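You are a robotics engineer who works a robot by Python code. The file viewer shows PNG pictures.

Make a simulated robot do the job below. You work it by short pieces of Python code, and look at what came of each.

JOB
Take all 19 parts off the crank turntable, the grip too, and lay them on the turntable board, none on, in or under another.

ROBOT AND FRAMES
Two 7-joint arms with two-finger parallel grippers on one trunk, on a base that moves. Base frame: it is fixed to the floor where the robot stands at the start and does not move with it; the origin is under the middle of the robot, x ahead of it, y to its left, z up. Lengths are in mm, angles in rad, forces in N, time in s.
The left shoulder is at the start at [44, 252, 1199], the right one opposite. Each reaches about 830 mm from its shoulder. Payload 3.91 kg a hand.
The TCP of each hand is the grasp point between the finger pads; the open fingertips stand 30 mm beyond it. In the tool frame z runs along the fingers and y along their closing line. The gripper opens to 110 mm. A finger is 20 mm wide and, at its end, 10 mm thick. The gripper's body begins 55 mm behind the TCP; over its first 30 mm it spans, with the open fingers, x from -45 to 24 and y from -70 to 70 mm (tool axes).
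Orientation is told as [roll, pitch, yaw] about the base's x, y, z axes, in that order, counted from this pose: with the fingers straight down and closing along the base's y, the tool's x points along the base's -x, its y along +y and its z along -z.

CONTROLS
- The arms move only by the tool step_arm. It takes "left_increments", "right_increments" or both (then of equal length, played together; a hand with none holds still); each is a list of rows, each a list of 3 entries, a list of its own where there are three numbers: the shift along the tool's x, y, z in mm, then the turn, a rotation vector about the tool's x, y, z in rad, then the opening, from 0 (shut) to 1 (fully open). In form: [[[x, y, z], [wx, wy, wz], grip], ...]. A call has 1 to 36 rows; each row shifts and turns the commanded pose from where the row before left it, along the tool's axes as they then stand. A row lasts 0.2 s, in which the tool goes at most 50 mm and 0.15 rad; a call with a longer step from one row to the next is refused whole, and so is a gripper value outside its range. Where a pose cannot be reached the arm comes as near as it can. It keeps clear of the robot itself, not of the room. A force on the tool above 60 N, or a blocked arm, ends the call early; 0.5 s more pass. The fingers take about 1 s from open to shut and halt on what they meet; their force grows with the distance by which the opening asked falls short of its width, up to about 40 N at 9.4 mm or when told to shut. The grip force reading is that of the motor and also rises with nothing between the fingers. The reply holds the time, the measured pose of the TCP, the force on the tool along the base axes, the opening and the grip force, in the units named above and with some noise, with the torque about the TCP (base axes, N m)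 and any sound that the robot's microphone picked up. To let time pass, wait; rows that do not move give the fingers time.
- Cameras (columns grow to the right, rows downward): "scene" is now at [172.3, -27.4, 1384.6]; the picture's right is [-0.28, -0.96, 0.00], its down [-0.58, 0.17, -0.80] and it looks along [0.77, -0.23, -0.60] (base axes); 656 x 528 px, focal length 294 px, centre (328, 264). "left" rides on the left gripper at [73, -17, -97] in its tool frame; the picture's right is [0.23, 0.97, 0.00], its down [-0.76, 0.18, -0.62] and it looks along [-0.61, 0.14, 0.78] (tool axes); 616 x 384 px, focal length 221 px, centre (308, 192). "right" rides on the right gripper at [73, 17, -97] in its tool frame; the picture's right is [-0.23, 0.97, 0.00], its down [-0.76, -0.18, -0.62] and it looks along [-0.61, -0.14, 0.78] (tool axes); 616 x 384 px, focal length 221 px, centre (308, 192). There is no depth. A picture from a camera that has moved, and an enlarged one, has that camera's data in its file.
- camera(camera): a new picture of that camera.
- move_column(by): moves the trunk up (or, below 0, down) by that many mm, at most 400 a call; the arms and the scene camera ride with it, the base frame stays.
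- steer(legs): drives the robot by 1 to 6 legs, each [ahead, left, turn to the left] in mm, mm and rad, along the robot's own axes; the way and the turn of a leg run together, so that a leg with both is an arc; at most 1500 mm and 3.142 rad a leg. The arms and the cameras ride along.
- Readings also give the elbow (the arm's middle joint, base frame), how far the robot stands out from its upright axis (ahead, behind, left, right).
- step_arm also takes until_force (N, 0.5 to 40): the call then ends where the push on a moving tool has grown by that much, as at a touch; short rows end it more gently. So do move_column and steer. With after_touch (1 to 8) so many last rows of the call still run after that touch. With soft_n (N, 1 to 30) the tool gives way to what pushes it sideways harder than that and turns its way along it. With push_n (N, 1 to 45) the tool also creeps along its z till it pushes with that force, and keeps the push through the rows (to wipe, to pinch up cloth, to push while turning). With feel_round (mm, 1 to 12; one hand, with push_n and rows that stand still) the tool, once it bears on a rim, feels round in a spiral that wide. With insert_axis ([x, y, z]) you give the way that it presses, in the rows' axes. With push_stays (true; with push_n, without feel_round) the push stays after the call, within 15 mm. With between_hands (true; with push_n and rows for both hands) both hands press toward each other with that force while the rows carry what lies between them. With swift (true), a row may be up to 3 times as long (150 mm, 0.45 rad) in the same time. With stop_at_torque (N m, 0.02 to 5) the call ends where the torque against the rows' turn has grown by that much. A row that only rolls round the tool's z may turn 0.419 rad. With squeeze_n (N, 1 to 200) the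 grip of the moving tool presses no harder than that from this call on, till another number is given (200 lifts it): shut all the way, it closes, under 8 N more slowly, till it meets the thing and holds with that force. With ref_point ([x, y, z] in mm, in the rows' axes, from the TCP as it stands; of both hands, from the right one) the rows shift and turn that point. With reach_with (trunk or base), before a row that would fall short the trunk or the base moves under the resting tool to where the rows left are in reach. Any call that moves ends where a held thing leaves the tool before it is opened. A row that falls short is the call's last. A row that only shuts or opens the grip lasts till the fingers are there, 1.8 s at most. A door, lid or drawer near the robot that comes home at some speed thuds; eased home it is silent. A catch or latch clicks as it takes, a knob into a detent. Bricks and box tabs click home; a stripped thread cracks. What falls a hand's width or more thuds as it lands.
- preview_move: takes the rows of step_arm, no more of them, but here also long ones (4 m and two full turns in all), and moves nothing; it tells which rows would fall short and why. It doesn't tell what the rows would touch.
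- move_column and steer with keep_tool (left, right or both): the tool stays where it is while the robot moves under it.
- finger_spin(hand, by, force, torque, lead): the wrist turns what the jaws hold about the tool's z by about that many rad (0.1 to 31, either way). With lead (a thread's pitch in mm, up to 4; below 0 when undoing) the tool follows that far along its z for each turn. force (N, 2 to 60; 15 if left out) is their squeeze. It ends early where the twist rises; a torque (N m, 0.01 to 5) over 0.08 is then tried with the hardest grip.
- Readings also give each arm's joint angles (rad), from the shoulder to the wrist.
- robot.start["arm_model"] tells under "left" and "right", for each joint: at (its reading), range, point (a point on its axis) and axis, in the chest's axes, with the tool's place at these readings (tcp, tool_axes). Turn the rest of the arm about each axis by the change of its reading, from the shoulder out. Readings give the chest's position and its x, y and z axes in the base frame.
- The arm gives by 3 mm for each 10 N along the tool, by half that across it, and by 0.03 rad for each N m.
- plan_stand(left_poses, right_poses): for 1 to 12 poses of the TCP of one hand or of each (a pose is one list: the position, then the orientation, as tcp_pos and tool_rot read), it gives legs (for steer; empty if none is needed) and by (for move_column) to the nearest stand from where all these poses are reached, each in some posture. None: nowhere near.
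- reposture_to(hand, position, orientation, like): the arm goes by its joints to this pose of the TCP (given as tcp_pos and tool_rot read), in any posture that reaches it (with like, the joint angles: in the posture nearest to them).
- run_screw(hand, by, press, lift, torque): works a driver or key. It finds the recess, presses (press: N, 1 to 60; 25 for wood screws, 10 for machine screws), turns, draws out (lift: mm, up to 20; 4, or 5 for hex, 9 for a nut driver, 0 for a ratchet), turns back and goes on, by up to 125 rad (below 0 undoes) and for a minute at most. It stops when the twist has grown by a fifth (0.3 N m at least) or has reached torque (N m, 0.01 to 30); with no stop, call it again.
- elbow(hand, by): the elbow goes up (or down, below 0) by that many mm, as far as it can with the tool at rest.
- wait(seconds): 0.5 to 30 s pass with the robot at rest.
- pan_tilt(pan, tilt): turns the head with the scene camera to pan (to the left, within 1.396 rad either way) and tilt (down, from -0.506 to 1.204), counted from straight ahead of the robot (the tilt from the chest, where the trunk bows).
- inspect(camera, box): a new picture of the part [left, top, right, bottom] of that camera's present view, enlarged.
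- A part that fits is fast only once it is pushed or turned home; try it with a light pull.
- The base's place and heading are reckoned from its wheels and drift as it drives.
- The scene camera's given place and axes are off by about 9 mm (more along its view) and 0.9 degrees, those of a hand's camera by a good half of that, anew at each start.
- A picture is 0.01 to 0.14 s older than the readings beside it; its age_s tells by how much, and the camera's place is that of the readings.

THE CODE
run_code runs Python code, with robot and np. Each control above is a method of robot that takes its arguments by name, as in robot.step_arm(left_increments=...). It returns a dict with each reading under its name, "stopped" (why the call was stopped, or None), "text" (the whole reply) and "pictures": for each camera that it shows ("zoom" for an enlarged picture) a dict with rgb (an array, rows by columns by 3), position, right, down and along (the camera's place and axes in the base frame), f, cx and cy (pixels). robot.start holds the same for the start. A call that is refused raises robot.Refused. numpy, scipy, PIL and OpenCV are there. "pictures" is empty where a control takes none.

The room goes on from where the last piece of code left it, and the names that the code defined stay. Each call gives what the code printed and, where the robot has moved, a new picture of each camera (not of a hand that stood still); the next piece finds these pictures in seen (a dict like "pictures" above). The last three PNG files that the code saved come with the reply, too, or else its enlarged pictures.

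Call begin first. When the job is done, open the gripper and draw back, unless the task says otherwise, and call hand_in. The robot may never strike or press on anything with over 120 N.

Request:
begin()

```text
The code runs in /workdir/runs/start0.
time: 0.0
left_tcp_pos: [450.0, 215.1, 1043.0]
left_tool_rot: [0.0, 0.002, 0.0]
left_contact_force: [0.3, 0.0, 0.2]
left_torque: [0.01, 0.01, 0.01]
left_gripper_width: 110.1
left_grip_force: 0.0
left_joint angles: [1.684, 0.791, -1.18, 1.953, 1.503, -1.84, 1.122]
left_elbow: [294.3, 469.6, 1152.7]
right_tcp_pos: [425.8, -216.3, 1083.0]
right_tool_rot: [0.0, -0.001, 0.0]
right_contact_force: [0.3, 0.9, 0.1]
right_torque: [0.01, 0.05, -0.03]
right_gripper_width: 110.0
right_grip_force: 0.0
right_joint angles: [1.689, 0.794, -1.059, 2.025, 1.581, -1.953, 1.192]
right_elbow: [292.4, -472.6, 1158.0]
trunk travel left (down, up): [-456.0, 58.0]
robot x, y, heading: [-1.9, -1.0, 0.002]
stands out: [499.0, 280.0, 543.0, 546.0]
chest position: [24.9, -0.7, 1206.6]
chest axes: [[0.9418, 0.0, -0.3362], [0.0, 1.0, 0.0], [0.3362, 0.0, 0.9418]]
head pan, tilt: [-0.286, 0.646]
at 0 s; pictures: scene, right, left
```

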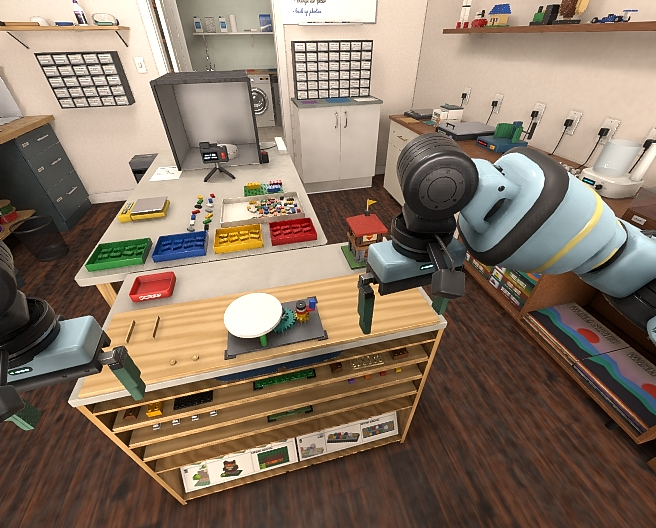

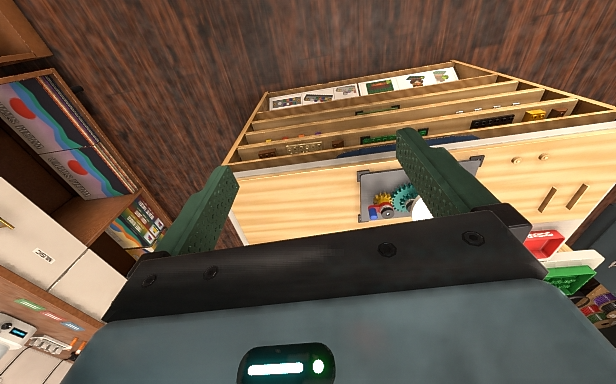

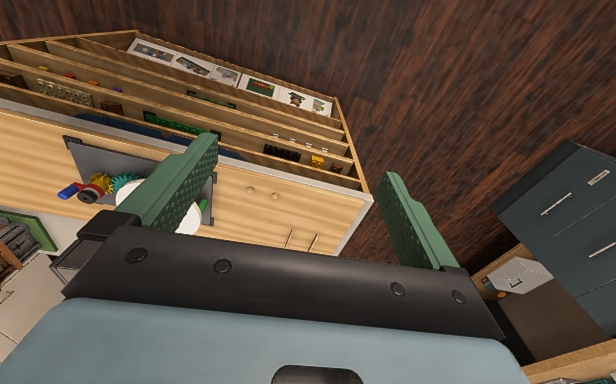

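```python
print(robot.start.keys())
print(robot.start['arm_model'])
for k,p in robot.start['pictures'].items(): print(k,{a:b for a,b in p.items() if a!='rgb'})
r=robot.inspect(camera='scene',box=[215,275,335,371])
r=robot.inspect(camera='scene',box=[60,230,460,430])
```

```text
dict_keys(['stopped', 'text', 'time', 'left_tcp_pos', 'left_tool_rot', 'left_contact_force', 'left_torque', 'left_gripper_width', 'left_grip_force', 'left_joint angles', 'left_elbow', 'right_tcp_pos', 'right_tool_rot', 'right_contact_force', 'right_torque', 'right_gripper_width', 'right_grip_force', 'right_joint angles', 'right_elbow', 'trunk travel left (down, up)', 'robot x, y, heading', 'stands out', 'chest position', 'chest axes', 'head pan, tilt', 'pictures', 'arm_model'])
{'left': {'at': [1.68354, 0.79029, -1.17984, 1.9525, 1.50203, -1.83888, 1.12155], 'range': [[-1.15192, 2.96706], [-0.40143, 2.56563], [-2.56563, 2.56563], [0.03491, 2.51327], [-2.86234, 2.86234], [-2.00713, 2.00713], [-3.00197, 3.00197]], 'point': [[20.0, 182.0, 0.0], [20.0, 252.0, 0.0], [89.8, 322.9, 7.9], [271.0, 469.0, 39.9], [327.3, 396.1, 85.6], [391.2, 214.7, 167.1], [409.6, 214.7, 115.3]], 'axis': [[0.0, -1.0, 0.0], [-0.1125, 0.0, 0.9937], [-0.6992, -0.7106, -0.0792], [0.373, -0.2681, -0.8882], [-0.3056, 0.8684, -0.3905], [-0.8483, -0.4346, -0.3025], [-0.336, 0.0002, 0.9419]], 'slides': [False, False, False, False, False, False, False], 'tcp': [455.0, 214.7, -11.8], 'tool_axes': [[-0.9419, -0.0003, -0.336], [-0.0002, 1.0, -0.0003], [0.336, -0.0002, -0.9419]]}, 'right': {'at': [1.69018, 0.79378, -1.05959, 2.02423, 1.58092, -1.95302, 1.19293], 'range': [[-1.15192, 2.96706], [-0.40143, 2.56563], [-2.56563, 2.56563], [0.03491, 2.51327], [-2.86234, 2.86234], [-2.00713, 2.00713], [-3.00197, 3.00197]], 'point': [[20.0, -182.0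, 0.0], [20.0, -252.0, 0.0], [89.5, -323.2, 8.3], [268.5, -470.9, 44.6], [314.0, -397.4, 100.1], [355.3, -217.3, 197.6], [373.8, -217.3, 145.8]], 'axis': [[0.0, -1.0, 0.0], [0.1192, 0.0, -0.9929], [0.6962, -0.713, 0.0836], [-0.4503, -0.3431, 0.8244], [0.1976, 0.8621, 0.4667], [0.8752, -0.3696, 0.312], [0.3359, 0.0002, -0.9419]], 'slides': [False, False, False, False, False, False, False], 'tcp': [419.1, -217.3, 18.6], 'tool_axes': [[-0.9419, 0.0007, -0.3359], [0.0006, 1.0, 0.0004], [0.3359, 0.0002, -0.9419]]}}
scene {'position': array([ 172.3,  -27.4, 1384.6]), 'right': array([-0.2822, -0.9593,  0.    ]), 'down': array([-0.5773,  0.1698, -0.7987]), 'along': array([ 0.7662, -0.2254, -0.6017]), 'f': 293.5, 'cx': 328.0, 'cy': 264.0, 'age_s': 0.024}
right {'position': array([ 353.3, -201.5, 1180.3]), 'right': array([2.282e-01, 9.736e-01, 3.000e-04]), 'down': array([ 0.7607, -0.1784,  0.6241]), 'along': array([ 0.6076, -0.1422, -0.7814]), 'f': 220.6, 'cx': 308.0, 'cy': 192.0, 'age_s': 0.027}
left {'position': array([ 376.9,  197.6, 1137.6]), 'right': array([-2.277e-01,  9.738e-01,  9.000e-04]), 'down': array([0.7612, 0.1774, 0.6237]), 'along': array([ 0.6072,  0.1428, -0.7816]), 'f': 220.6, 'cx': 308.0, 'cy': 192.0, 'age_s': 0.032}
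at 0 s; pictures: 002_zoom.png, 003_zoom.png
```

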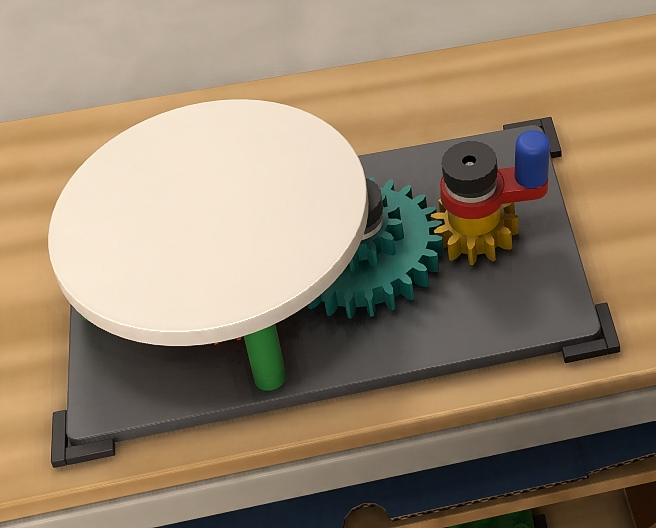

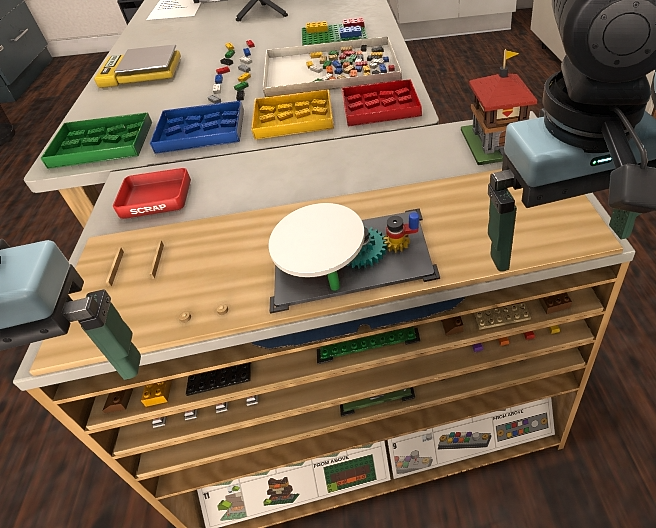

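```python
r=robot.inspect(camera='scene',box=[110,300,220,388])
r=robot.inspect(camera='scene',box=[265,285,335,341])
r=robot.inspect(camera='right',box=[350,150,490,237])
```

```text
at 0 s; pictures: 004_zoom.png, 005_zoom.png, 006_zoom.png
```

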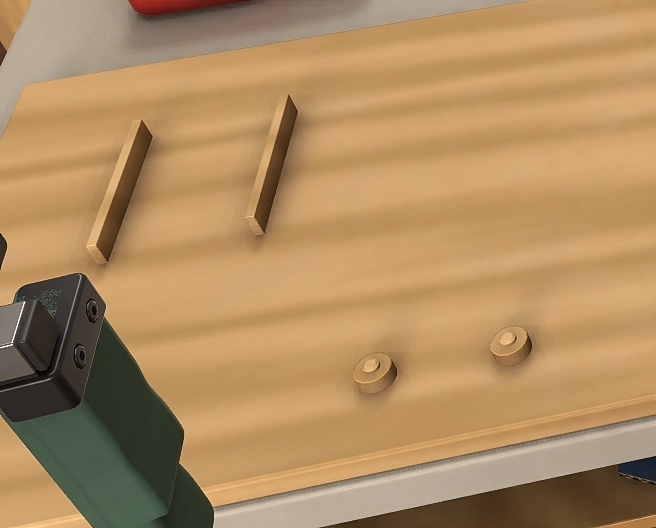

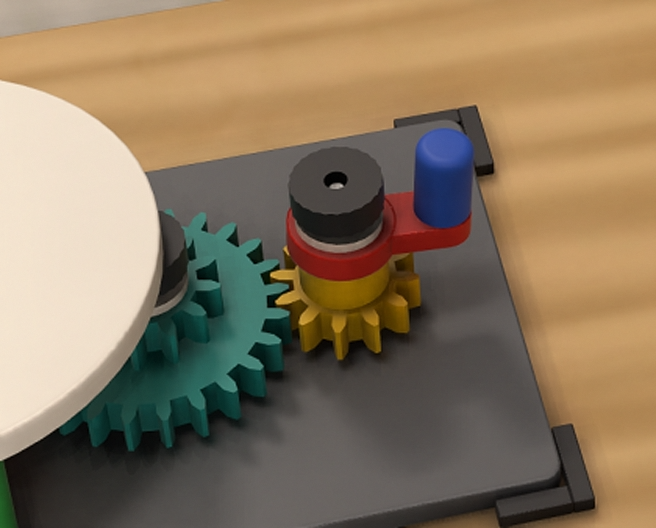

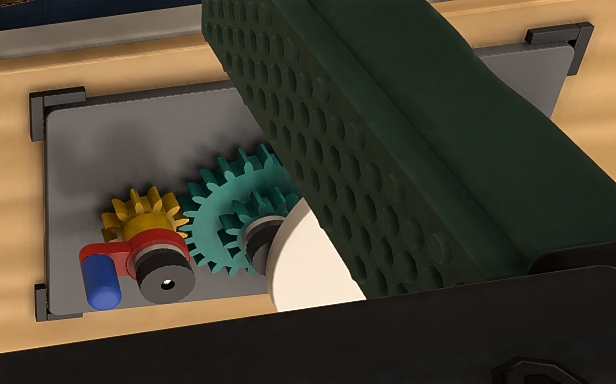

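```python
import cv2, time
from PIL import Image, ImageDraw
from scipy.spatial.transform import Rotation as Rot
np.set_printoptions(precision=3,suppress=True,linewidth=160)
R0=np.diag([-1.,1,-1])
def Rm(rpy): return Rot.from_euler('xyz',rpy).as_matrix()@R0
def rpy(R): return Rot.from_matrix(R@R0.T).as_euler('xyz')
def ray(p,u,v):
    d=np.array(p['along'])+np.array(p['right'])*(u-p['cx'])/p['f']+np.array(p['down'])*(v-p['cy'])/p['f']
    return np.array(p['position'],float),d/np.linalg.norm(d)
def atz(p,u,v,z):
    o,d=ray(p,u,v); return o+d*(z-o[2])/d[2]
def proj(p,X):
    d=np.array(X,float)-p['position']; z=d@p['along']
    return np.array([p['cx']+p['f']*(d@p['right'])/z,p['cy']+p['f']*(d@p['down'])/z])
def tri(*obs):
    A=np.zeros((3,3));b=np.zeros(3);rs=[]
    for p,u,v in obs:
        o,d=ray(p,u,v);M=np.eye(3)-np.outer(d,d);A+=M;b+=M@o;rs.append((o,M))
    X=np.linalg.solve(A,b)
    return X,np.array([np.linalg.norm(M@(X-o)) for o,M in rs])
zs=robot.inspect(camera='scene',box=[215,275,335,371])['pictures']['zoom']
zr=r['pictures']['zoom']
print({a:b for a,b in zs.items() if a!='rgb'})
print('nut hole',tri((zs,469,160),(zr,167,285)))
print('corner FR',tri((zs,620,346),(zr,29,93)))
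print('corner FL',tri((zs,51,459),(zr,591,22)))
print('corner BR',tri((zs,551,118),(zr,35,320)))
zl=robot.inspect(camera='left',box=[40,110,340,297])['pictures']['zoom']
```

```text
{'position': array([ 172.3,  -27.4, 1384.6]), 'right': array([-0.282, -0.959,  0.   ]), 'down': array([-0.577,  0.17 , -0.799]), 'along': array([ 0.766, -0.225, -0.602]), 'f': 1604.4, 'cx': 617.7, 'cy': -58.5, 'age_s': 0.024}
nut hole (array([ 709.089, -112.662,  849.197]), array([0.76, 0.76]))
corner FR (array([ 619.117, -160.868,  802.455]), array([2.255, 2.255]))
corner FL (array([640.835,  88.432, 793.753]), array([0.952, 0.952]))
corner BR (array([ 788.658, -171.376,  787.187]), array([1.817, 1.817]))
at 0 s; pictures: 007_zoom.png, 008_zoom.png
```

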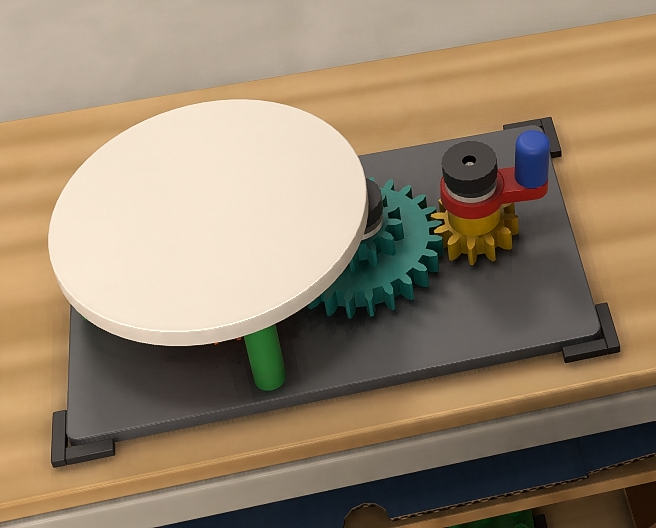

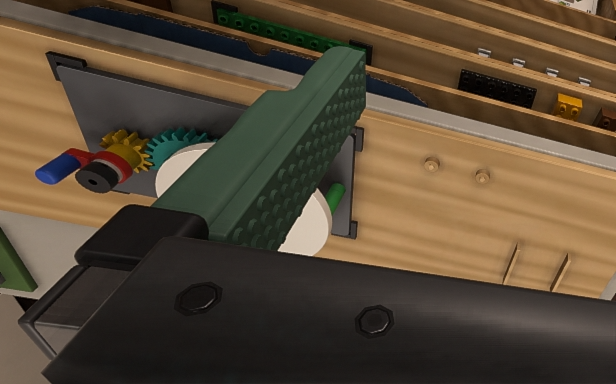

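```python
S=robot.start['pictures']['scene']
z3=robot.inspect(camera='scene',box=[60,230,460,430])['pictures']['zoom']
for n,(u,v) in dict(FL=(30,374),FR=(622,250),BL=(88,237),BR=(560,165),rail1a=(110,284),rail1b=(123,252),rail2a=(154,278),rail2b=(163,246),peg1=(185,317),peg2=(222,310),cFL=(14,381),cFR=(634,252)).items():
    print(n,atz(z3,u,v,787))
print(robot.plan_stand(left_poses=[[720,300,820,0,0,0],[720,0,860,0,0,0],[660,200,800,0,0,0],[720,-100,860,0,0,0]],right_poses=[[720,-400,820,0,0,0],[720,0,860,0,0,0],[710,-110,860,0,0,1.5]])['text'])
```

```text
FL [633.976 386.651 787.   ]
FR [ 602.911 -465.666  787.   ]
BL [882.247 381.445 787.   ]
BR [ 835.325 -475.215  787.   ]
rail1a [763.429 322.284 787.   ]
rail1b [828.805 317.474 787.   ]
rail2a [756.927 259.894 787.   ]
rail2b [824.575 256.952 787.   ]
peg1 [668.739 205.482 787.   ]
peg2 [666.197 155.526 787.   ]
cFL [629.081 402.771 787.   ]
cFR [ 593.628 -481.975  787.   ]
legs: [[300.0, -75.0, 0.0]]
by: 0.0
at 0 s; pictures: scene, 009_zoom.png
```

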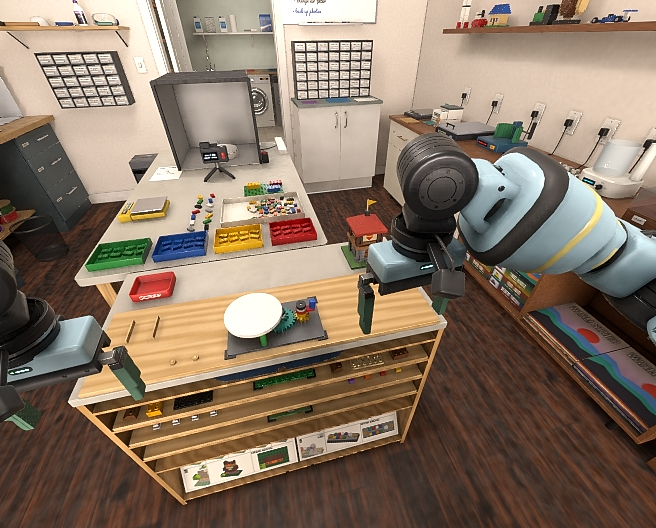

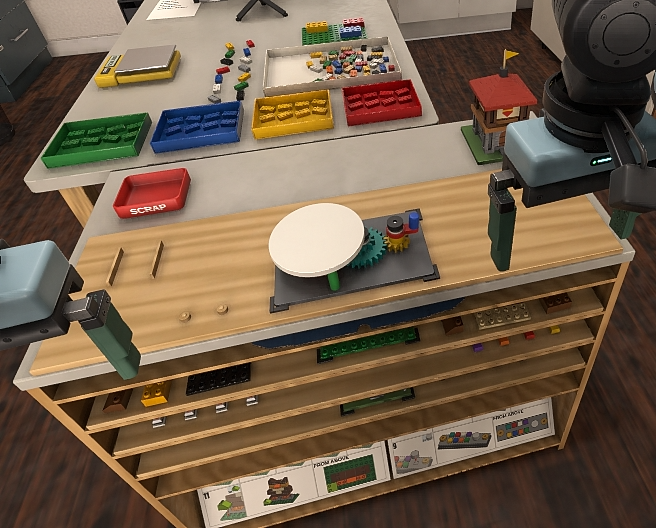

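```python
r=robot.move_column(by=-300,keep_tool='both'); print(r['text'])
```

```text
time: 2.1
left_tcp_pos: [450.1, 215.0, 1043.4]
left_tool_rot: [0.0, 0.002, 0.0]
left_contact_force: [-0.6, 0.2, -0.1]
left_torque: [-0.01, -0.01, 0.02]
left_gripper_width: 110.1
left_grip_force: 0.1
left_joint angles: [1.752, 0.787, -1.133, 1.976, 1.543, -1.89, 1.15]
left_elbow: [307.7, 467.8, 1135.5]
right_tcp_pos: [427.1, -217.5, 1083.3]
right_tool_rot: [0.0, -0.001, 0.0]
right_contact_force: [0.5, 0.4, 0.0]
right_torque: [-0.01, -0.04, 0.02]
right_gripper_width: 110.0
right_grip_force: 0.1
right_joint angles: [1.761, 0.784, -1.011, 2.037, 1.628, -2.005, 1.227]
right_elbow: [304.2, -467.3, 1138.1]
right hand out of reach, approached as far as the arm can: row 1
trunk travel left (down, up): [-436.0, 79.0]
robot x, y, heading: [-1.9, -1.0, 0.002]
stands out: [499.0, 280.0, 543.0, 545.0]
chest position: [34.2, 0.3, 1185.2]
chest axes: [[0.9238, 0.0, -0.3828], [0.0, 1.0, 0.0], [0.3828, 0.0, 0.9238]]
head pan, tilt: [-0.286, 0.646]
stops so far: 1
stopped: the arm was blocked (the scanner: something stands in the trunk's way); the commanded pose is now the measured one
at 2 s; pictures: scene
```

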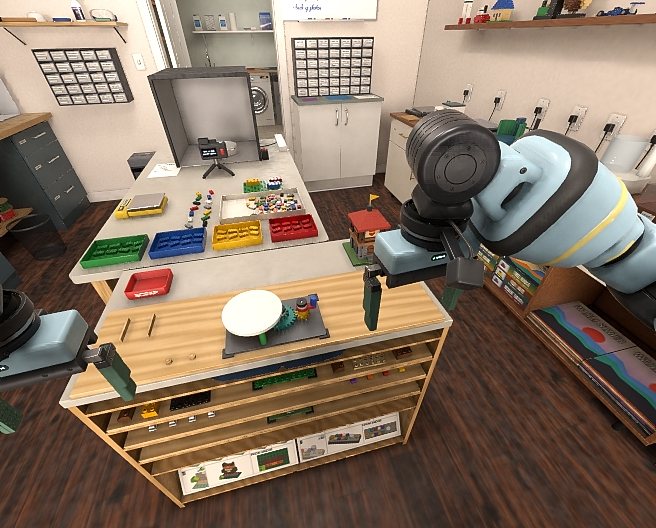

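```python
st={}
def upd(r):
    st.update({k:v for k,v in r.items() if k not in('pictures',)}); return r
upd(r)
def pose(h): return np.array(st[h+'_tcp_pos'],float),Rm(st[h+'_tool_rot'])
def brief(h=None):
    for k in ([h] if h else ['left','right']):
        print(k,'pos',st[k+'_tcp_pos'],'rot',st[k+'_tool_rot'],'F',st[k+'_contact_force'],'T',st[k+'_torque'],'w',st[k+'_gripper_width'],'gf',st[k+'_grip_force'],'stop',st['stopped'])
r=upd(robot.move_column(by=-200)); print(r['text'])
```

```text
time: 2.2
left_tcp_pos: [450.2, 215.0, 1043.3]
left_tool_rot: [0.0, 0.002, 0.0]
left_contact_force: [0.5, 0.8, -0.4]
left_torque: [0.01, -0.02, -0.01]
left_gripper_width: 110.1
left_grip_force: 0.0
left_joint angles: [1.751, 0.789, -1.133, 1.976, 1.543, -1.89, 1.15]
left_elbow: [302.3, 466.8, 1137.8]
right_tcp_pos: [427.2, -217.4, 1083.0]
right_tool_rot: [0.0, -0.001, 0.0]
right_contact_force: [0.2, -0.7, 0.6]
right_torque: [0.0, 0.01, 0.02]
right_gripper_width: 110.0
right_grip_force: 0.0
right_joint angles: [1.761, 0.784, -1.012, 2.037, 1.628, -2.005, 1.227]
right_elbow: [304.2, -467.3, 1138.1]
trunk travel left (down, up): [-436.0, 79.0]
robot x, y, heading: [-1.9, -1.0, 0.002]
stands out: [499.0, 280.0, 543.0, 545.0]
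chest position: [34.3, 0.3, 1185.2]
chest axes: [[0.9238, 0.0, -0.3829], [0.0, 1.0, 0.0], [0.3829, 0.0, 0.9238]]
head pan, tilt: [-0.286, 0.646]
stops so far: 2
stopped: the arm was blocked (the scanner: something stands in the trunk's way); the commanded pose is now the measured one
at 2 s; pictures: scene
```

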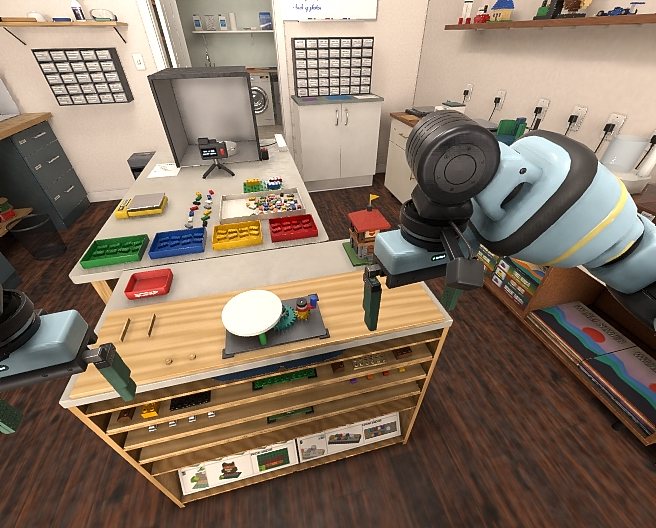

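```python
ims=[]
for pan,tilt in [(0,1.2),(1.39,1.0),(-1.39,1.0)]:
    r=upd(robot.pan_tilt(pan=pan,tilt=tilt))
    p=r['pictures'].get('scene') or robot.camera(camera='scene')['pictures']['scene']
    Image.fromarray(p['rgb']).save(f'look{len(ims)}.png'); ims.append(p)
r=upd(robot.pan_tilt(pan=0,tilt=0.646)); print(r['text'])
```

```text
time: 10.3
left_tcp_pos: [450.1, 215.1, 1043.1]
left_tool_rot: [0.0, 0.002, 0.0]
left_contact_force: [0.3, 0.5, 0.5]
left_torque: [-0.01, -0.04, -0.01]
left_gripper_width: 110.1
left_grip_force: 0.0
left_joint angles: [1.751, 0.789, -1.134, 1.976, 1.543, -1.89, 1.15]
left_elbow: [302.3, 466.8, 1137.8]
right_tcp_pos: [427.2, -217.6, 1082.8]
right_tool_rot: [0.0, -0.001, 0.0]
right_contact_force: [-0.1, 0.2, -0.4]
right_torque: [-0.01, -0.02, 0.01]
right_gripper_width: 110.0
right_grip_force: 0.0
right_joint angles: [1.761, 0.784, -1.012, 2.037, 1.628, -2.005, 1.227]
right_elbow: [304.2, -467.3, 1138.1]
trunk travel left (down, up): [-436.0, 79.0]
robot x, y, heading: [-1.9, -1.0, 0.002]
stands out: [499.0, 280.0, 543.0, 545.0]
chest position: [34.3, 0.3, 1185.2]
chest axes: [[0.9238, 0.0, -0.3829], [0.0, 1.0, 0.0], [0.3829, 0.0, 0.9238]]
head pan, tilt: [0.0, 0.644]
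stops so far: 2
at 10 s; pictures: scene, look0.png, look1.png, look2.png
```

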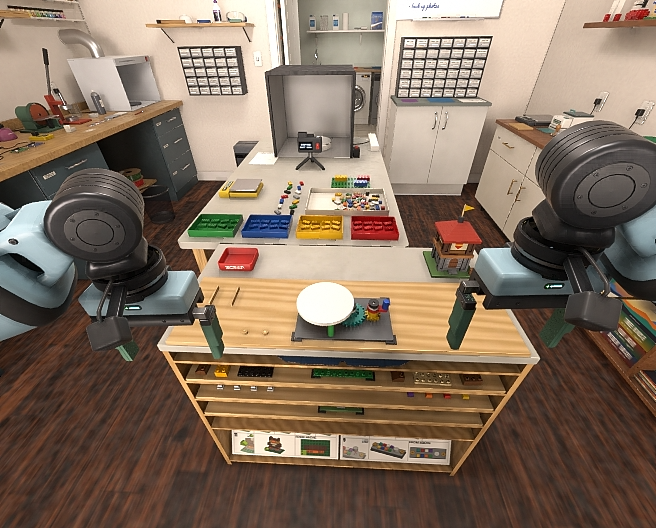

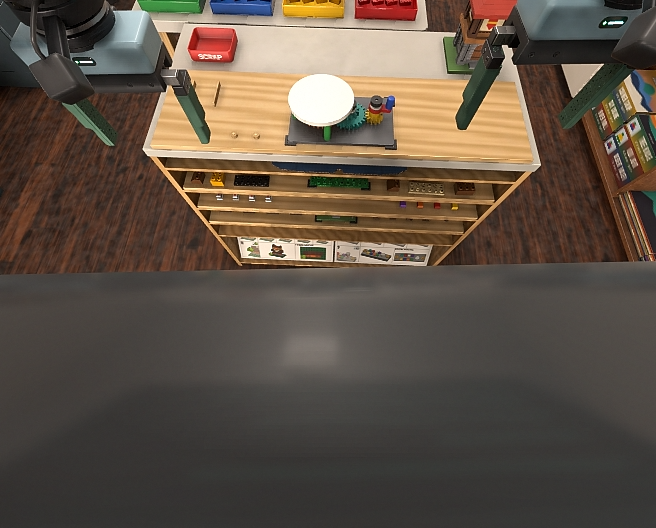

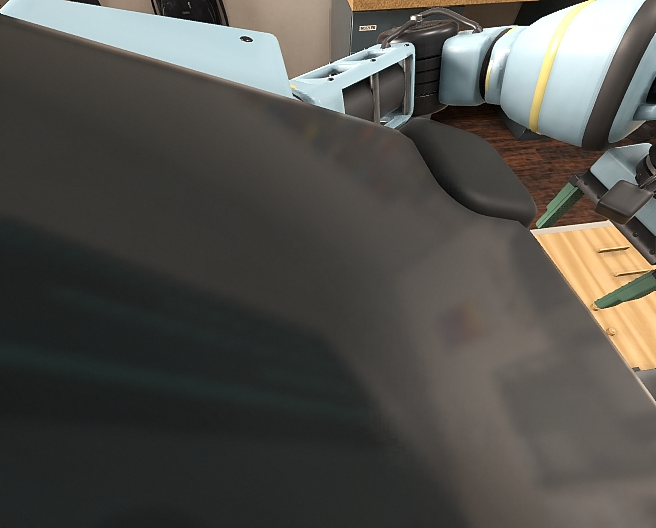

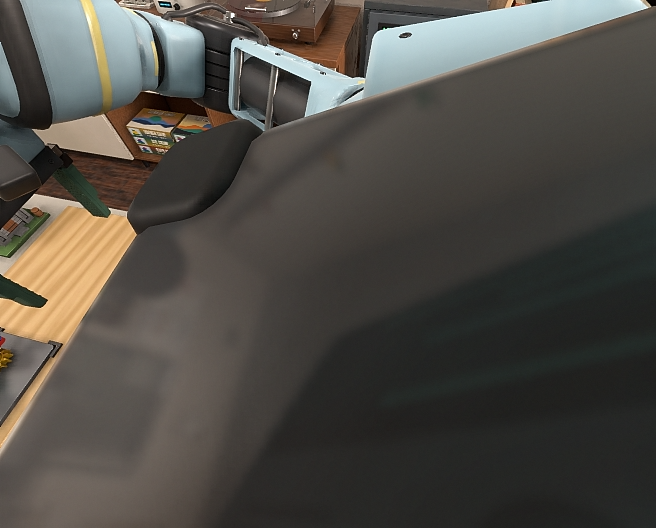

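```python
G={'left':1.0,'right':1.0}
def rows_to(p0,Ra,p1,Rb,g,step=30,astep=0.12,n=None):
    rv=Rot.from_matrix(Ra.T@Rb).as_rotvec(); d=np.array(p1,float)-p0
    if n is None: n=int(max(1,np.ceil(np.linalg.norm(d)/step),np.ceil(np.linalg.norm(rv)/astep)))
    rows=[];R=Ra.copy();dR=Rot.from_rotvec(rv/n).as_matrix()
    for i in range(n):
        rows.append([(R.T@d/n).tolist(),(rv/n).tolist(),float(g)]); R=R@dR
    return rows
def step(h,rows,**kw):
    r=None
    for i in range(0,len(rows),36):
        r=upd(robot.step_arm(**{h+'_increments':rows[i:i+36]},**kw))
        if r['stopped']: break
    if 'reach' in r['text'] or r['stopped'] or 'sound' in r['text'] or 'heard' in r['text']:
        print('  !!',[l for l in r['text'].split('\n') if not l.startswith(('left_','right_','chest','trunk','robot x','stands','head','time','at '))])
    return r
def mv(h,p=None,rot=None,g=None,step_=30,astep=0.12,pad=0,**kw):
    p0,Ra=pose(h)
    if g is not None: G[h]=g
    Rb=Ra if rot is None else (np.array(rot) if np.shape(rot)==(3,3) else Rm(rot))
    rows=rows_to(p0,Ra,p0 if p is None else p,Rb,G[h],step_,astep)
    rows+=[[[0,0,0],[0,0,0],G[h]]]*pad
    return step(h,rows,**kw)
def prev(h,p,rot):
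    p0,Ra=pose(h); Rb=np.array(rot) if np.shape(rot)==(3,3) else Rm(rot)
    rows=rows_to(p0,Ra,p,Rb,G[h],50,0.15)
    return robot.preview_move(**{h+'_increments':rows})['text']
print(prev('right',[520,-60,900],[0,-1.25,0]))
print(prev('right',[520,-160,900],[0,-1.25,0.5]))
```

```text
every row is in reach
every row is in reach
at 10 s; pictures: scene
```

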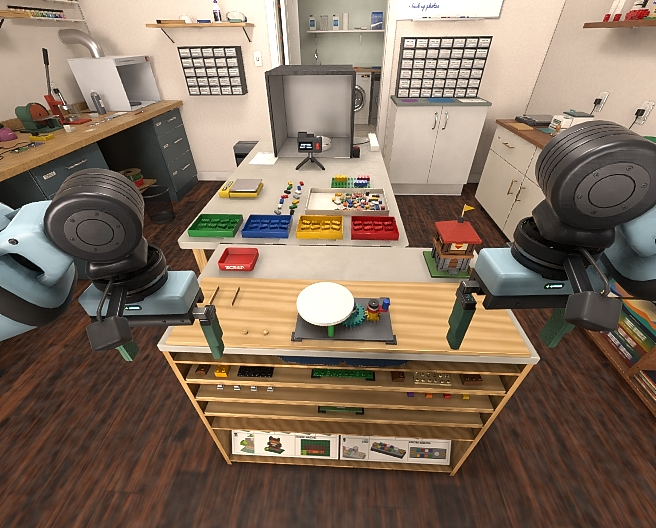

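```python
r=mv('right',[540,-60,890],[0,-1.25,0]); brief('right')
print({a:b for a,b in r['pictures']['right'].items() if a!='rgb'})
```

```text
right pos [540.1, -60.0, 890.9] rot [-0.014, -1.253, 0.006] F [-0.2, 0.3, -0.4] T [-0.02, -0.01, -0.01] w 110.0 gf 0.1 stop None
Traceback (most recent call last):
  File "code9", line 3, in <module>
    print({a:b for a,b in r['pictures']['right'].items() if a!='rgb'})
                          ~~~~~~~~~~~~~^^^^^^^^^
KeyError: 'right'
at 13 s; pictures: scene, right
```

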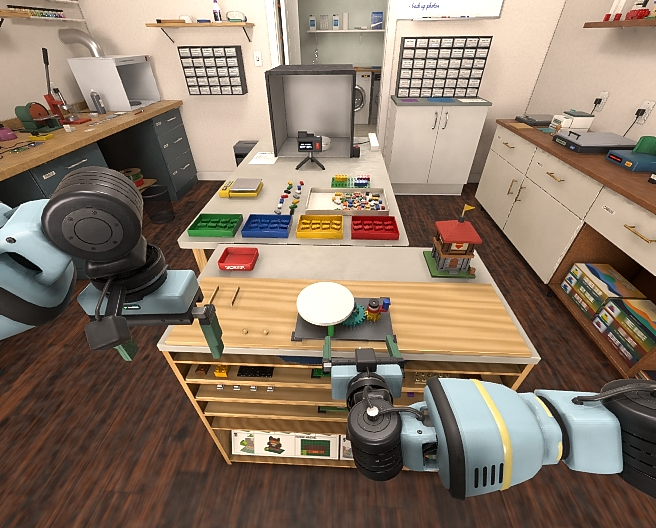

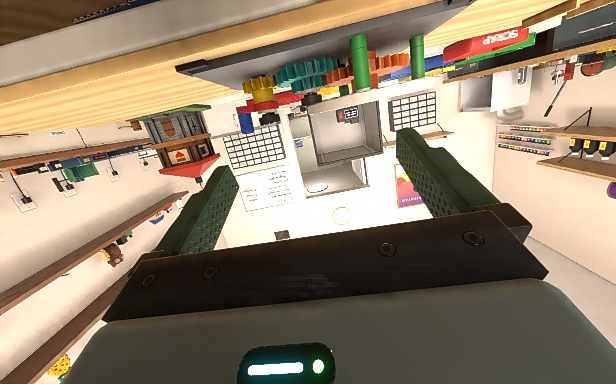

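```python
def cam(c): return robot.camera(camera=c)['pictures'][c]
def zoom(c,box): return robot.inspect(camera=c,box=[int(round(b)) for b in box])['pictures']['zoom']
SZ={'scene':(656,528),'left':(616,384),'right':(616,384)}
def zoom_at(c,X,half,full=None):
    full=full or cam(c); u,v=proj(full,X); W,H=SZ[c]
    dep=(np.array(X)-full['position'])@full['along']
    w=half/dep*full['f']; hh=w*H/W
    w=min(w,W/2);hh=min(hh,H/2)
    u=np.clip(u,w,W-w); v=np.clip(v,hh,H-hh)
    return zoom(c,[u-w,v-hh,u+w,v+hh])
def virt(p,X,half,W=900,H=600,up=(0,0,1)):
    o=np.array(p['position']); a=np.array(X)-o; dist=np.linalg.norm(a); a=a/dist
    rt=np.cross(a,up); rt/=np.linalg.norm(rt); dn=np.cross(a,rt); f=W/2*dist/half
    q=dict(position=o,along=a,right=rt,down=dn,f=f,cx=W/2,cy=H/2)
    def K(p): return np.array([[p['f'],0,p['cx']],[0,p['f'],p['cy']],[0,0,1]])@np.array([p['right'],p['down'],p['along']])
    q['rgb']=cv2.warpPerspective(np.ascontiguousarray(p['rgb']),K(q)@np.linalg.inv(K(p)),(W,H),flags=cv2.INTER_CUBIC)
    return q
def save(p,n): Image.fromarray(p['rgb'] if isinstance(p,dict) else p).save(n+'.png')
z=zoom('right',[220,20,440,157]); v1=virt(z,[710,-30,830],140); save(v1,'a')
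z=zoom('right',[320,20,440,95]); v2=virt(z,[690,20,830],70); save(v2,'b')
z=zoom('right',[225,55,345,135]); v3=virt(z,[705,-90,830],70); save(v3,'c')
print(z['position'])
```

```text
[423.5 -43.6 852.8]
at 13 s; pictures: a.png, b.png, c.png
```

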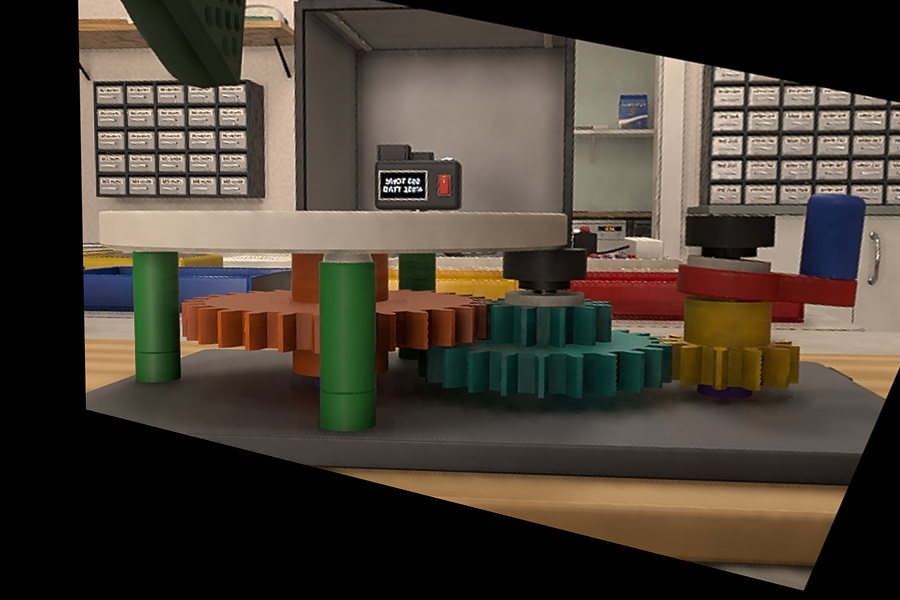

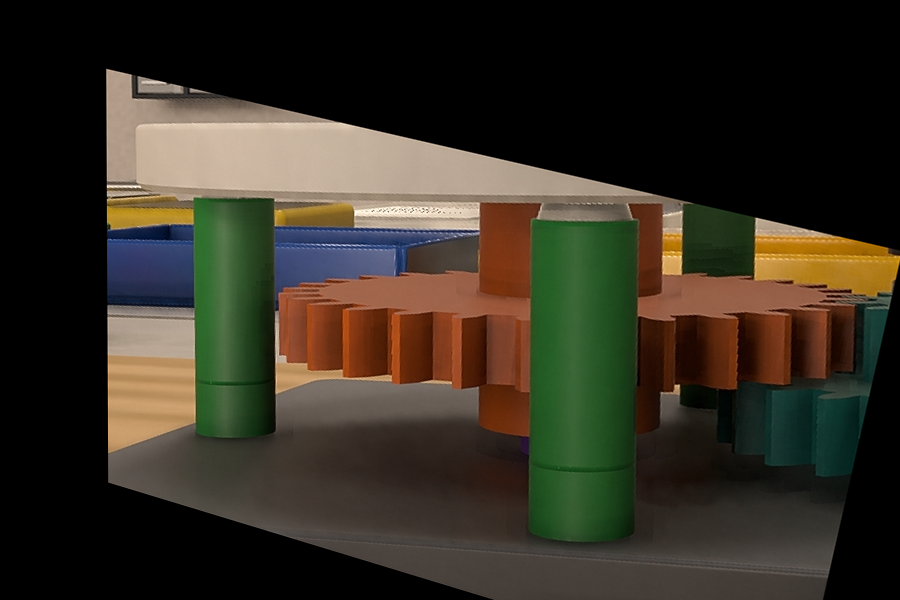

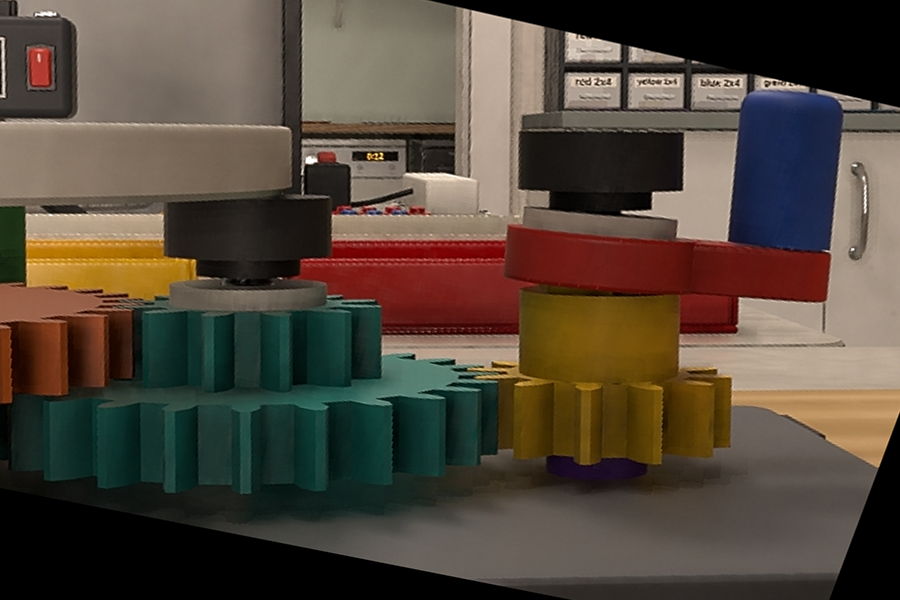

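```python
r=mv('right',[450,-230,1030],[0,0,0]); brief('right')
r=upd(robot.steer(legs=[[220,-30,-0.04]])); print(r['text'])
```

```text
right pos [449.0, -230.8, 1028.8] rot [0.003, 0.006, 0.01] F [0.7, -0.2, 0.4] T [-0.03, -0.02, -0.03] w 110.0 gf 0.1 stop None
time: 17.6
left_tcp_pos: [680.5, 165.1, 1042.1]
left_tool_rot: [0.0, 0.001, -0.034]
left_contact_force: [-0.3, -0.4, -0.5]
left_torque: [0.03, -0.02, 0.02]
left_gripper_width: 110.1
left_grip_force: 0.1
left_joint angles: [1.765, 0.787, -1.126, 1.977, 1.55, -1.899, 1.155]
left_elbow: [544.5, 423.2, 1134.9]
right_tcp_pos: [663.2, -280.9, 1028.8]
right_tool_rot: [0.0, 0.007, -0.024]
right_contact_force: [-0.3, 0.4, 0.1]
right_torque: [-0.01, -0.01, 0.02]
right_gripper_width: 110.0
right_grip_force: 0.0
right_joint angles: [1.819, 0.859, -1.237, 1.988, 1.571, -1.812, 1.103]
right_elbow: [499.5, -528.4, 1146.5]
trunk travel left (down, up): [-433.0, 81.0]
robot x, y, heading: [221.0, -35.4, -0.03]
stands out: [501.0, 280.0, 543.0, 558.0]
chest position: [257.8, -35.6, 1181.6]
chest axes: [[0.9198, -0.031, -0.3912], [0.0337, 0.9994, 0.0001], [0.3909, -0.0133, 0.9203]]
head pan, tilt: [0.0, 0.644]
stops so far: 2
at 18 s; pictures: scene, right, left
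```

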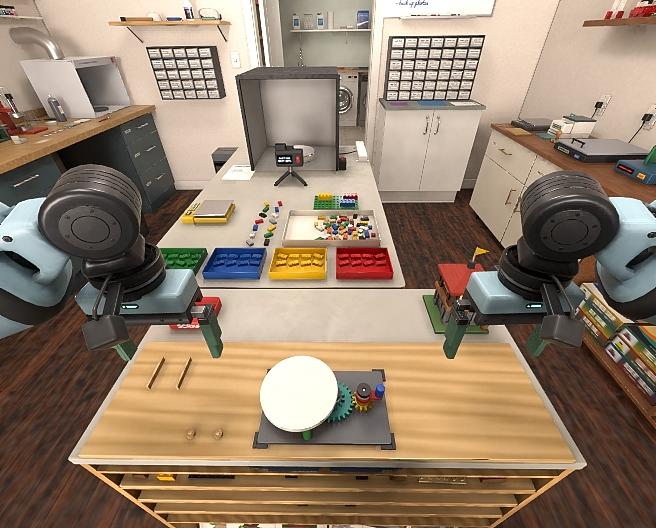

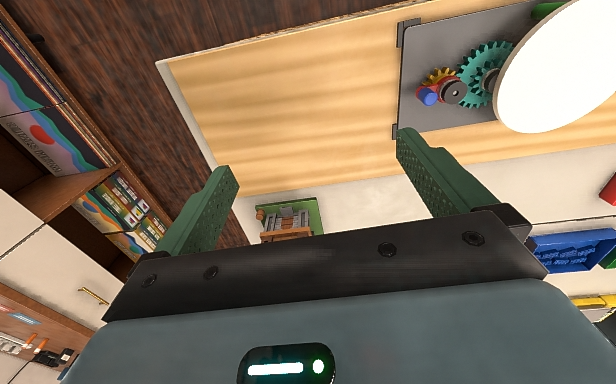

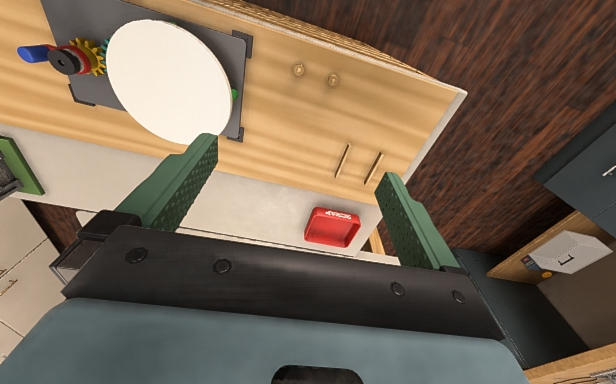

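```python
def ortho(p,c,half,z=None,N=600):
    # top view, up = +x, right = -y
    z=c[2] if z is None else z
    s=2*half/N
    K=np.array([[p['f'],0,p['cx']],[0,p['f'],p['cy']],[0,0,1]])@np.array([p['right'],p['down'],p['along']])
    o=np.array([c[0]+half,c[1]+half,z])-p['position']
    Hm=K@np.column_stack([[0,-s,0],[-s,0,0],o])
    im=cv2.warpPerspective(np.ascontiguousarray(p['rgb']),Hm,(N,N),flags=cv2.INTER_CUBIC|cv2.WARP_INVERSE_MAP)
    return dict(rgb=im,c=np.array(c[:2],float),half=half,z=z,s=s,N=N)
def o2w(o,u,v): return np.array([o['c'][0]+o['half']-v*o['s'],o['c'][1]+o['half']-u*o['s'],o['z']])
def w2o(o,X): return np.array([(o['c'][1]+o['half']-X[1])/o['s'],(o['c'][0]+o['half']-X[0])/o['s']])
def mosaic(ims,cols):
    ims=[i['rgb'] if isinstance(i,dict) else i for i in ims]
    while len(ims)%cols: ims.append(np.zeros_like(ims[0]))
    return np.vstack([np.hstack(ims[i:i+cols]) for i in range(0,len(ims),cols)])
N1,e=tri((seen['right'],456,92),(seen['left'],62,63),(seen['scene'],363,389));print(N1,e)
def grab(h,X,half):
    r=upd(robot.camera(camera=h)) if False else robot.camera(camera=h)
    full=r['pictures'][h]; z=zoom_at(h,X,half,full); return dict(z=z,full=full,pose=pose(h))
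cal={'right':[],'left':[]}
for dp,rot in [((0,0,70),(0,0,0)),((20,-60,130),(0,0,0)),((40,50,110),(0,0,0)),((0,0,80),(0,0,0.8)),((0,0,80),(0,0,1.5)),((0,0,140),(0,0,1.5)),((0,0,80),(0,0,-0.7)),((-40,0,70),(0,-0.5,0)),((0,-40,70),(0.5,0,0))]:
    mv('right',N1+dp,rot,pad=2); brief('right'); cal['right'].append(grab('right',N1,45))
save(mosaic([ortho(c['z'],N1,25,N=300) for c in cal['right']],3),'a')
```

```text
[ 701.63  -113.667  853.628] [0.535 1.269 1.747]
right pos [702.9, -112.6, 923.1] rot [0.0, 0.0, 0.001] F [-0.2, -0.4, -0.7] T [0.01, 0.0, 0.0] w 110.0 gf 0.0 stop None
right pos [719.9, -173.5, 983.1] rot [0.002, 0.0, 0.001] F [0.3, 0.6, 0.6] T [0.05, -0.02, 0.02] w 110.0 gf 0.1 stop None
right pos [742.7, -64.3, 966.0] rot [0.0, 0.002, 0.001] F [0.5, 0.9, 0.5] T [0.01, 0.04, -0.01] w 110.0 gf 0.0 stop None
right pos [700.7, -113.6, 934.7] rot [-0.006, -0.004, 0.801] F [-0.9, -0.7, 0.1] T [0.03, 0.0, -0.02] w 110.0 gf 0.1 stop None
right pos [702.8, -114.0, 932.7] rot [-0.002, 0.0, 1.498] F [0.4, 0.2, 0.7] T [0.02, -0.01, 0.01] w 110.0 gf 0.1 stop None
right pos [701.6, -113.5, 990.3] rot [-0.002, 0.0, 1.496] F [-0.9, 0.0, -0.3] T [-0.04, 0.0, -0.03] w 110.0 gf 0.1 stop None
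right pos [702.2, -113.2, 934.8] rot [-0.005, 0.005, -0.697] F [-0.6, -0.4, 0.5] T [-0.02, -0.01, 0.04] w 110.0 gf 0.1 stop None
right pos [660.4, -113.1, 924.7] rot [-0.001, -0.499, 0.003] F [0.3, -0.3, -0.2] T [-0.02, 0.0, 0.0] w 110.0 gf 0.0 stop None
right pos [702.3, -153.9, 921.3] rot [0.502, 0.001, -0.007] F [-0.1, -0.1, 0.2] T [0.0, -0.01, -0.01] w 110.0 gf 0.1 stop None
at 35 s; pictures: scene, right, a.png
```

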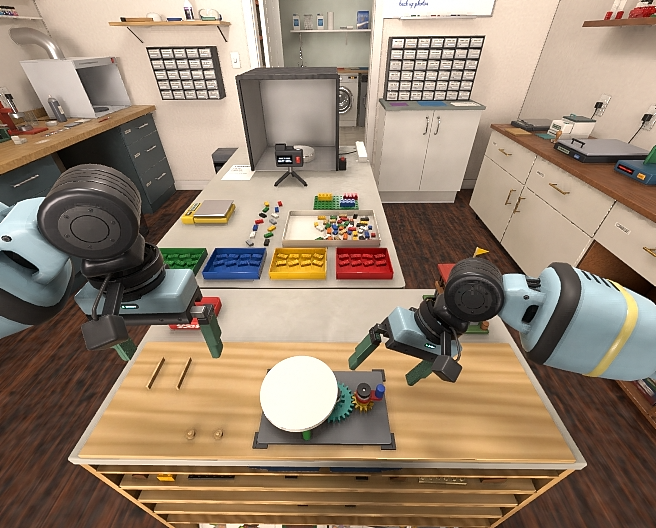

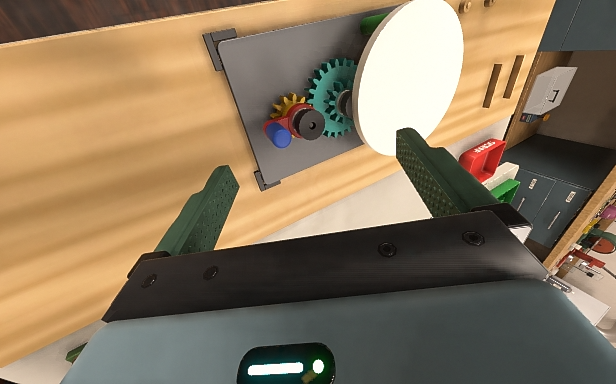

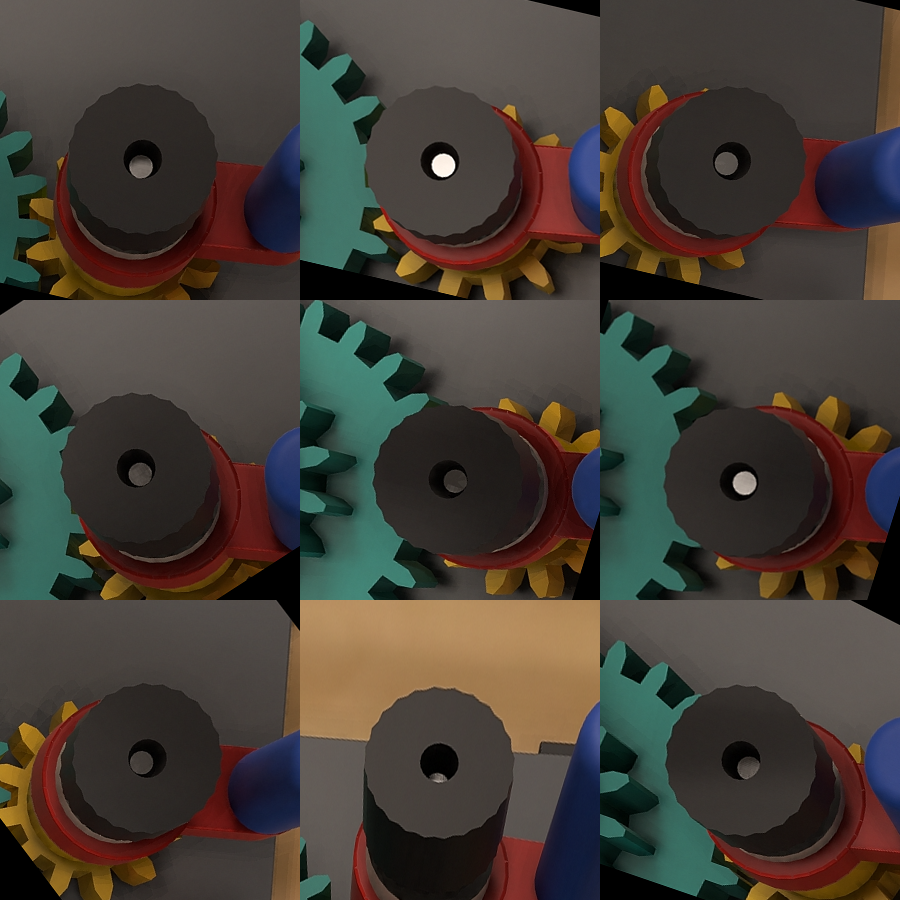

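```python
from scipy.optimize import least_squares
CORR={'right':np.zeros(6),'left':np.zeros(6),'scene':np.zeros(6)}
def fix(p,c):
    if isinstance(c,str): c=CORR[c]
    A=np.column_stack([p['right'],p['down'],p['along']])
    U,_,Vt=np.linalg.svd(A);A=U@Vt
    B=A@Rot.from_rotvec(c[3:]).as_matrix()
    q=dict(p); q.update(position=np.array(p['position'])+A@c[:3],right=B[:,0],down=B[:,1],along=B[:,2]); return q
pk=[(142,159),(140,160),(131,161),(136,168),(147,180),(139,182),(147,158),(139,162),(141,161)]
obs={'right':[],'left':[]}
for c,(u,v) in zip(cal['right'],pk):
    o=ortho(c['z'],N1,25,N=300); obs['right'].append((c['z'],0,proj(c['z'],o2w(o,u,v))))
def solve(h,X0):
    def res(x):
        out=[]
        for p,i,uv in obs[h]:
            o,d=ray(fix(p,x[:6]),*uv); e=x[6+3*i:9+3*i]-o; out+=list((e-d*(e@d))/0.3)
        return np.r_[out,x[:3]/4,x[3:6]/0.008]
    s=least_squares(res,np.r_[np.zeros(6),np.ravel(X0)]); C=np.linalg.inv(s.jac.T@s.jac)
    print(h,s.x,'\n sd',np.sqrt(np.diag(C)),'\n res',np.linalg.norm(s.fun[:-6].reshape(-1,3),axis=1)*0.3)
    return s.x
x=solve('right',[N1]); CORR['right']=x[:6]; N1r=x[6:9]
mv('right',[660,-300,1000],[0,0,0])
for dp,rot in [((0,0,70),(0,0,0)),((20,60,130),(0,0,0)),((40,-30,110),(0,0,0)),((0,0,80),(0,0,-0.8)),((0,0,80),(0,0,-1.5)),((0,0,140),(0,0,-1.5)),((0,0,80),(0,0,0.6)),((-40,0,70),(0,-0.5,0)),((0,40,70),(-0.5,0,0))]:
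    mv('left',N1+dp,rot,pad=2); brief('left'); cal['left'].append(grab('left',N1,45))
save(mosaic([ortho(c['z'],N1,25,N=300) for c in cal['left']],3),'a')
```

```text
right [  -0.331   -0.716   -2.425   -0.002   -0.006   -0.008  698.442 -113.665  852.955] 
 sd [0.863 0.93  1.105 0.005 0.004 0.003 0.168 0.172 0.51 ] 
 res [0.612 0.3   0.41  0.647 0.722 0.293 0.196 0.179 0.161]
left pos [702.2, -112.1, 921.5] rot [0.0, -0.005, 0.005] F [-0.1, 0.2, 0.5] T [0.02, 0.01, -0.01] w 110.1 gf 0.1 stop None
left pos [723.2, -56.1, 985.3] rot [0.003, 0.003, -0.005] F [-0.1, 0.0, -0.1] T [-0.01, -0.02, 0.02] w 110.1 gf 0.1 stop None
left pos [739.8, -142.3, 964.0] rot [-0.004, -0.002, 0.003] F [0.4, 0.6, -0.3] T [-0.01, 0.01, -0.02] w 110.1 gf 0.1 stop None
left pos [702.5, -113.7, 932.7] rot [-0.002, 0.004, -0.806] F [-0.5, -0.4, 0.5] T [0.04, -0.02, 0.01] w 110.1 gf 0.0 stop None
left pos [700.3, -113.6, 935.9] rot [0.001, -0.001, -1.494] F [-0.8, 0.4, -0.5] T [-0.03, 0.03, 0.02] w 110.1 gf 0.2 stop None
left pos [701.6, -114.9, 991.9] rot [0.0, 0.0, -1.504] F [0.4, 0.2, -0.2] T [0.0, -0.04, -0.01] w 110.1 gf 0.2 stop None
left pos [701.6, -112.8, 936.1] rot [0.004, -0.003, 0.601] F [0.3, -0.3, -1.0] T [0.03, -0.03, 0.0] w 110.1 gf 0.1 stop None
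left pos [661.0, -113.0, 922.2] rot [-0.004, -0.498, 0.002] F [-0.3, 0.1, 0.0] T [-0.01, 0.02, -0.01] w 110.1 gf 0.0 stop None
left pos [703.1, -73.6, 925.5] rot [-0.502, -0.001, 0.003] F [0.2, 0.2, -0.2] T [0.0, 0.01, 0.03] w 110.1 gf 0.1 stop None
at 56 s; pictures: scene, right, left, a.png
```

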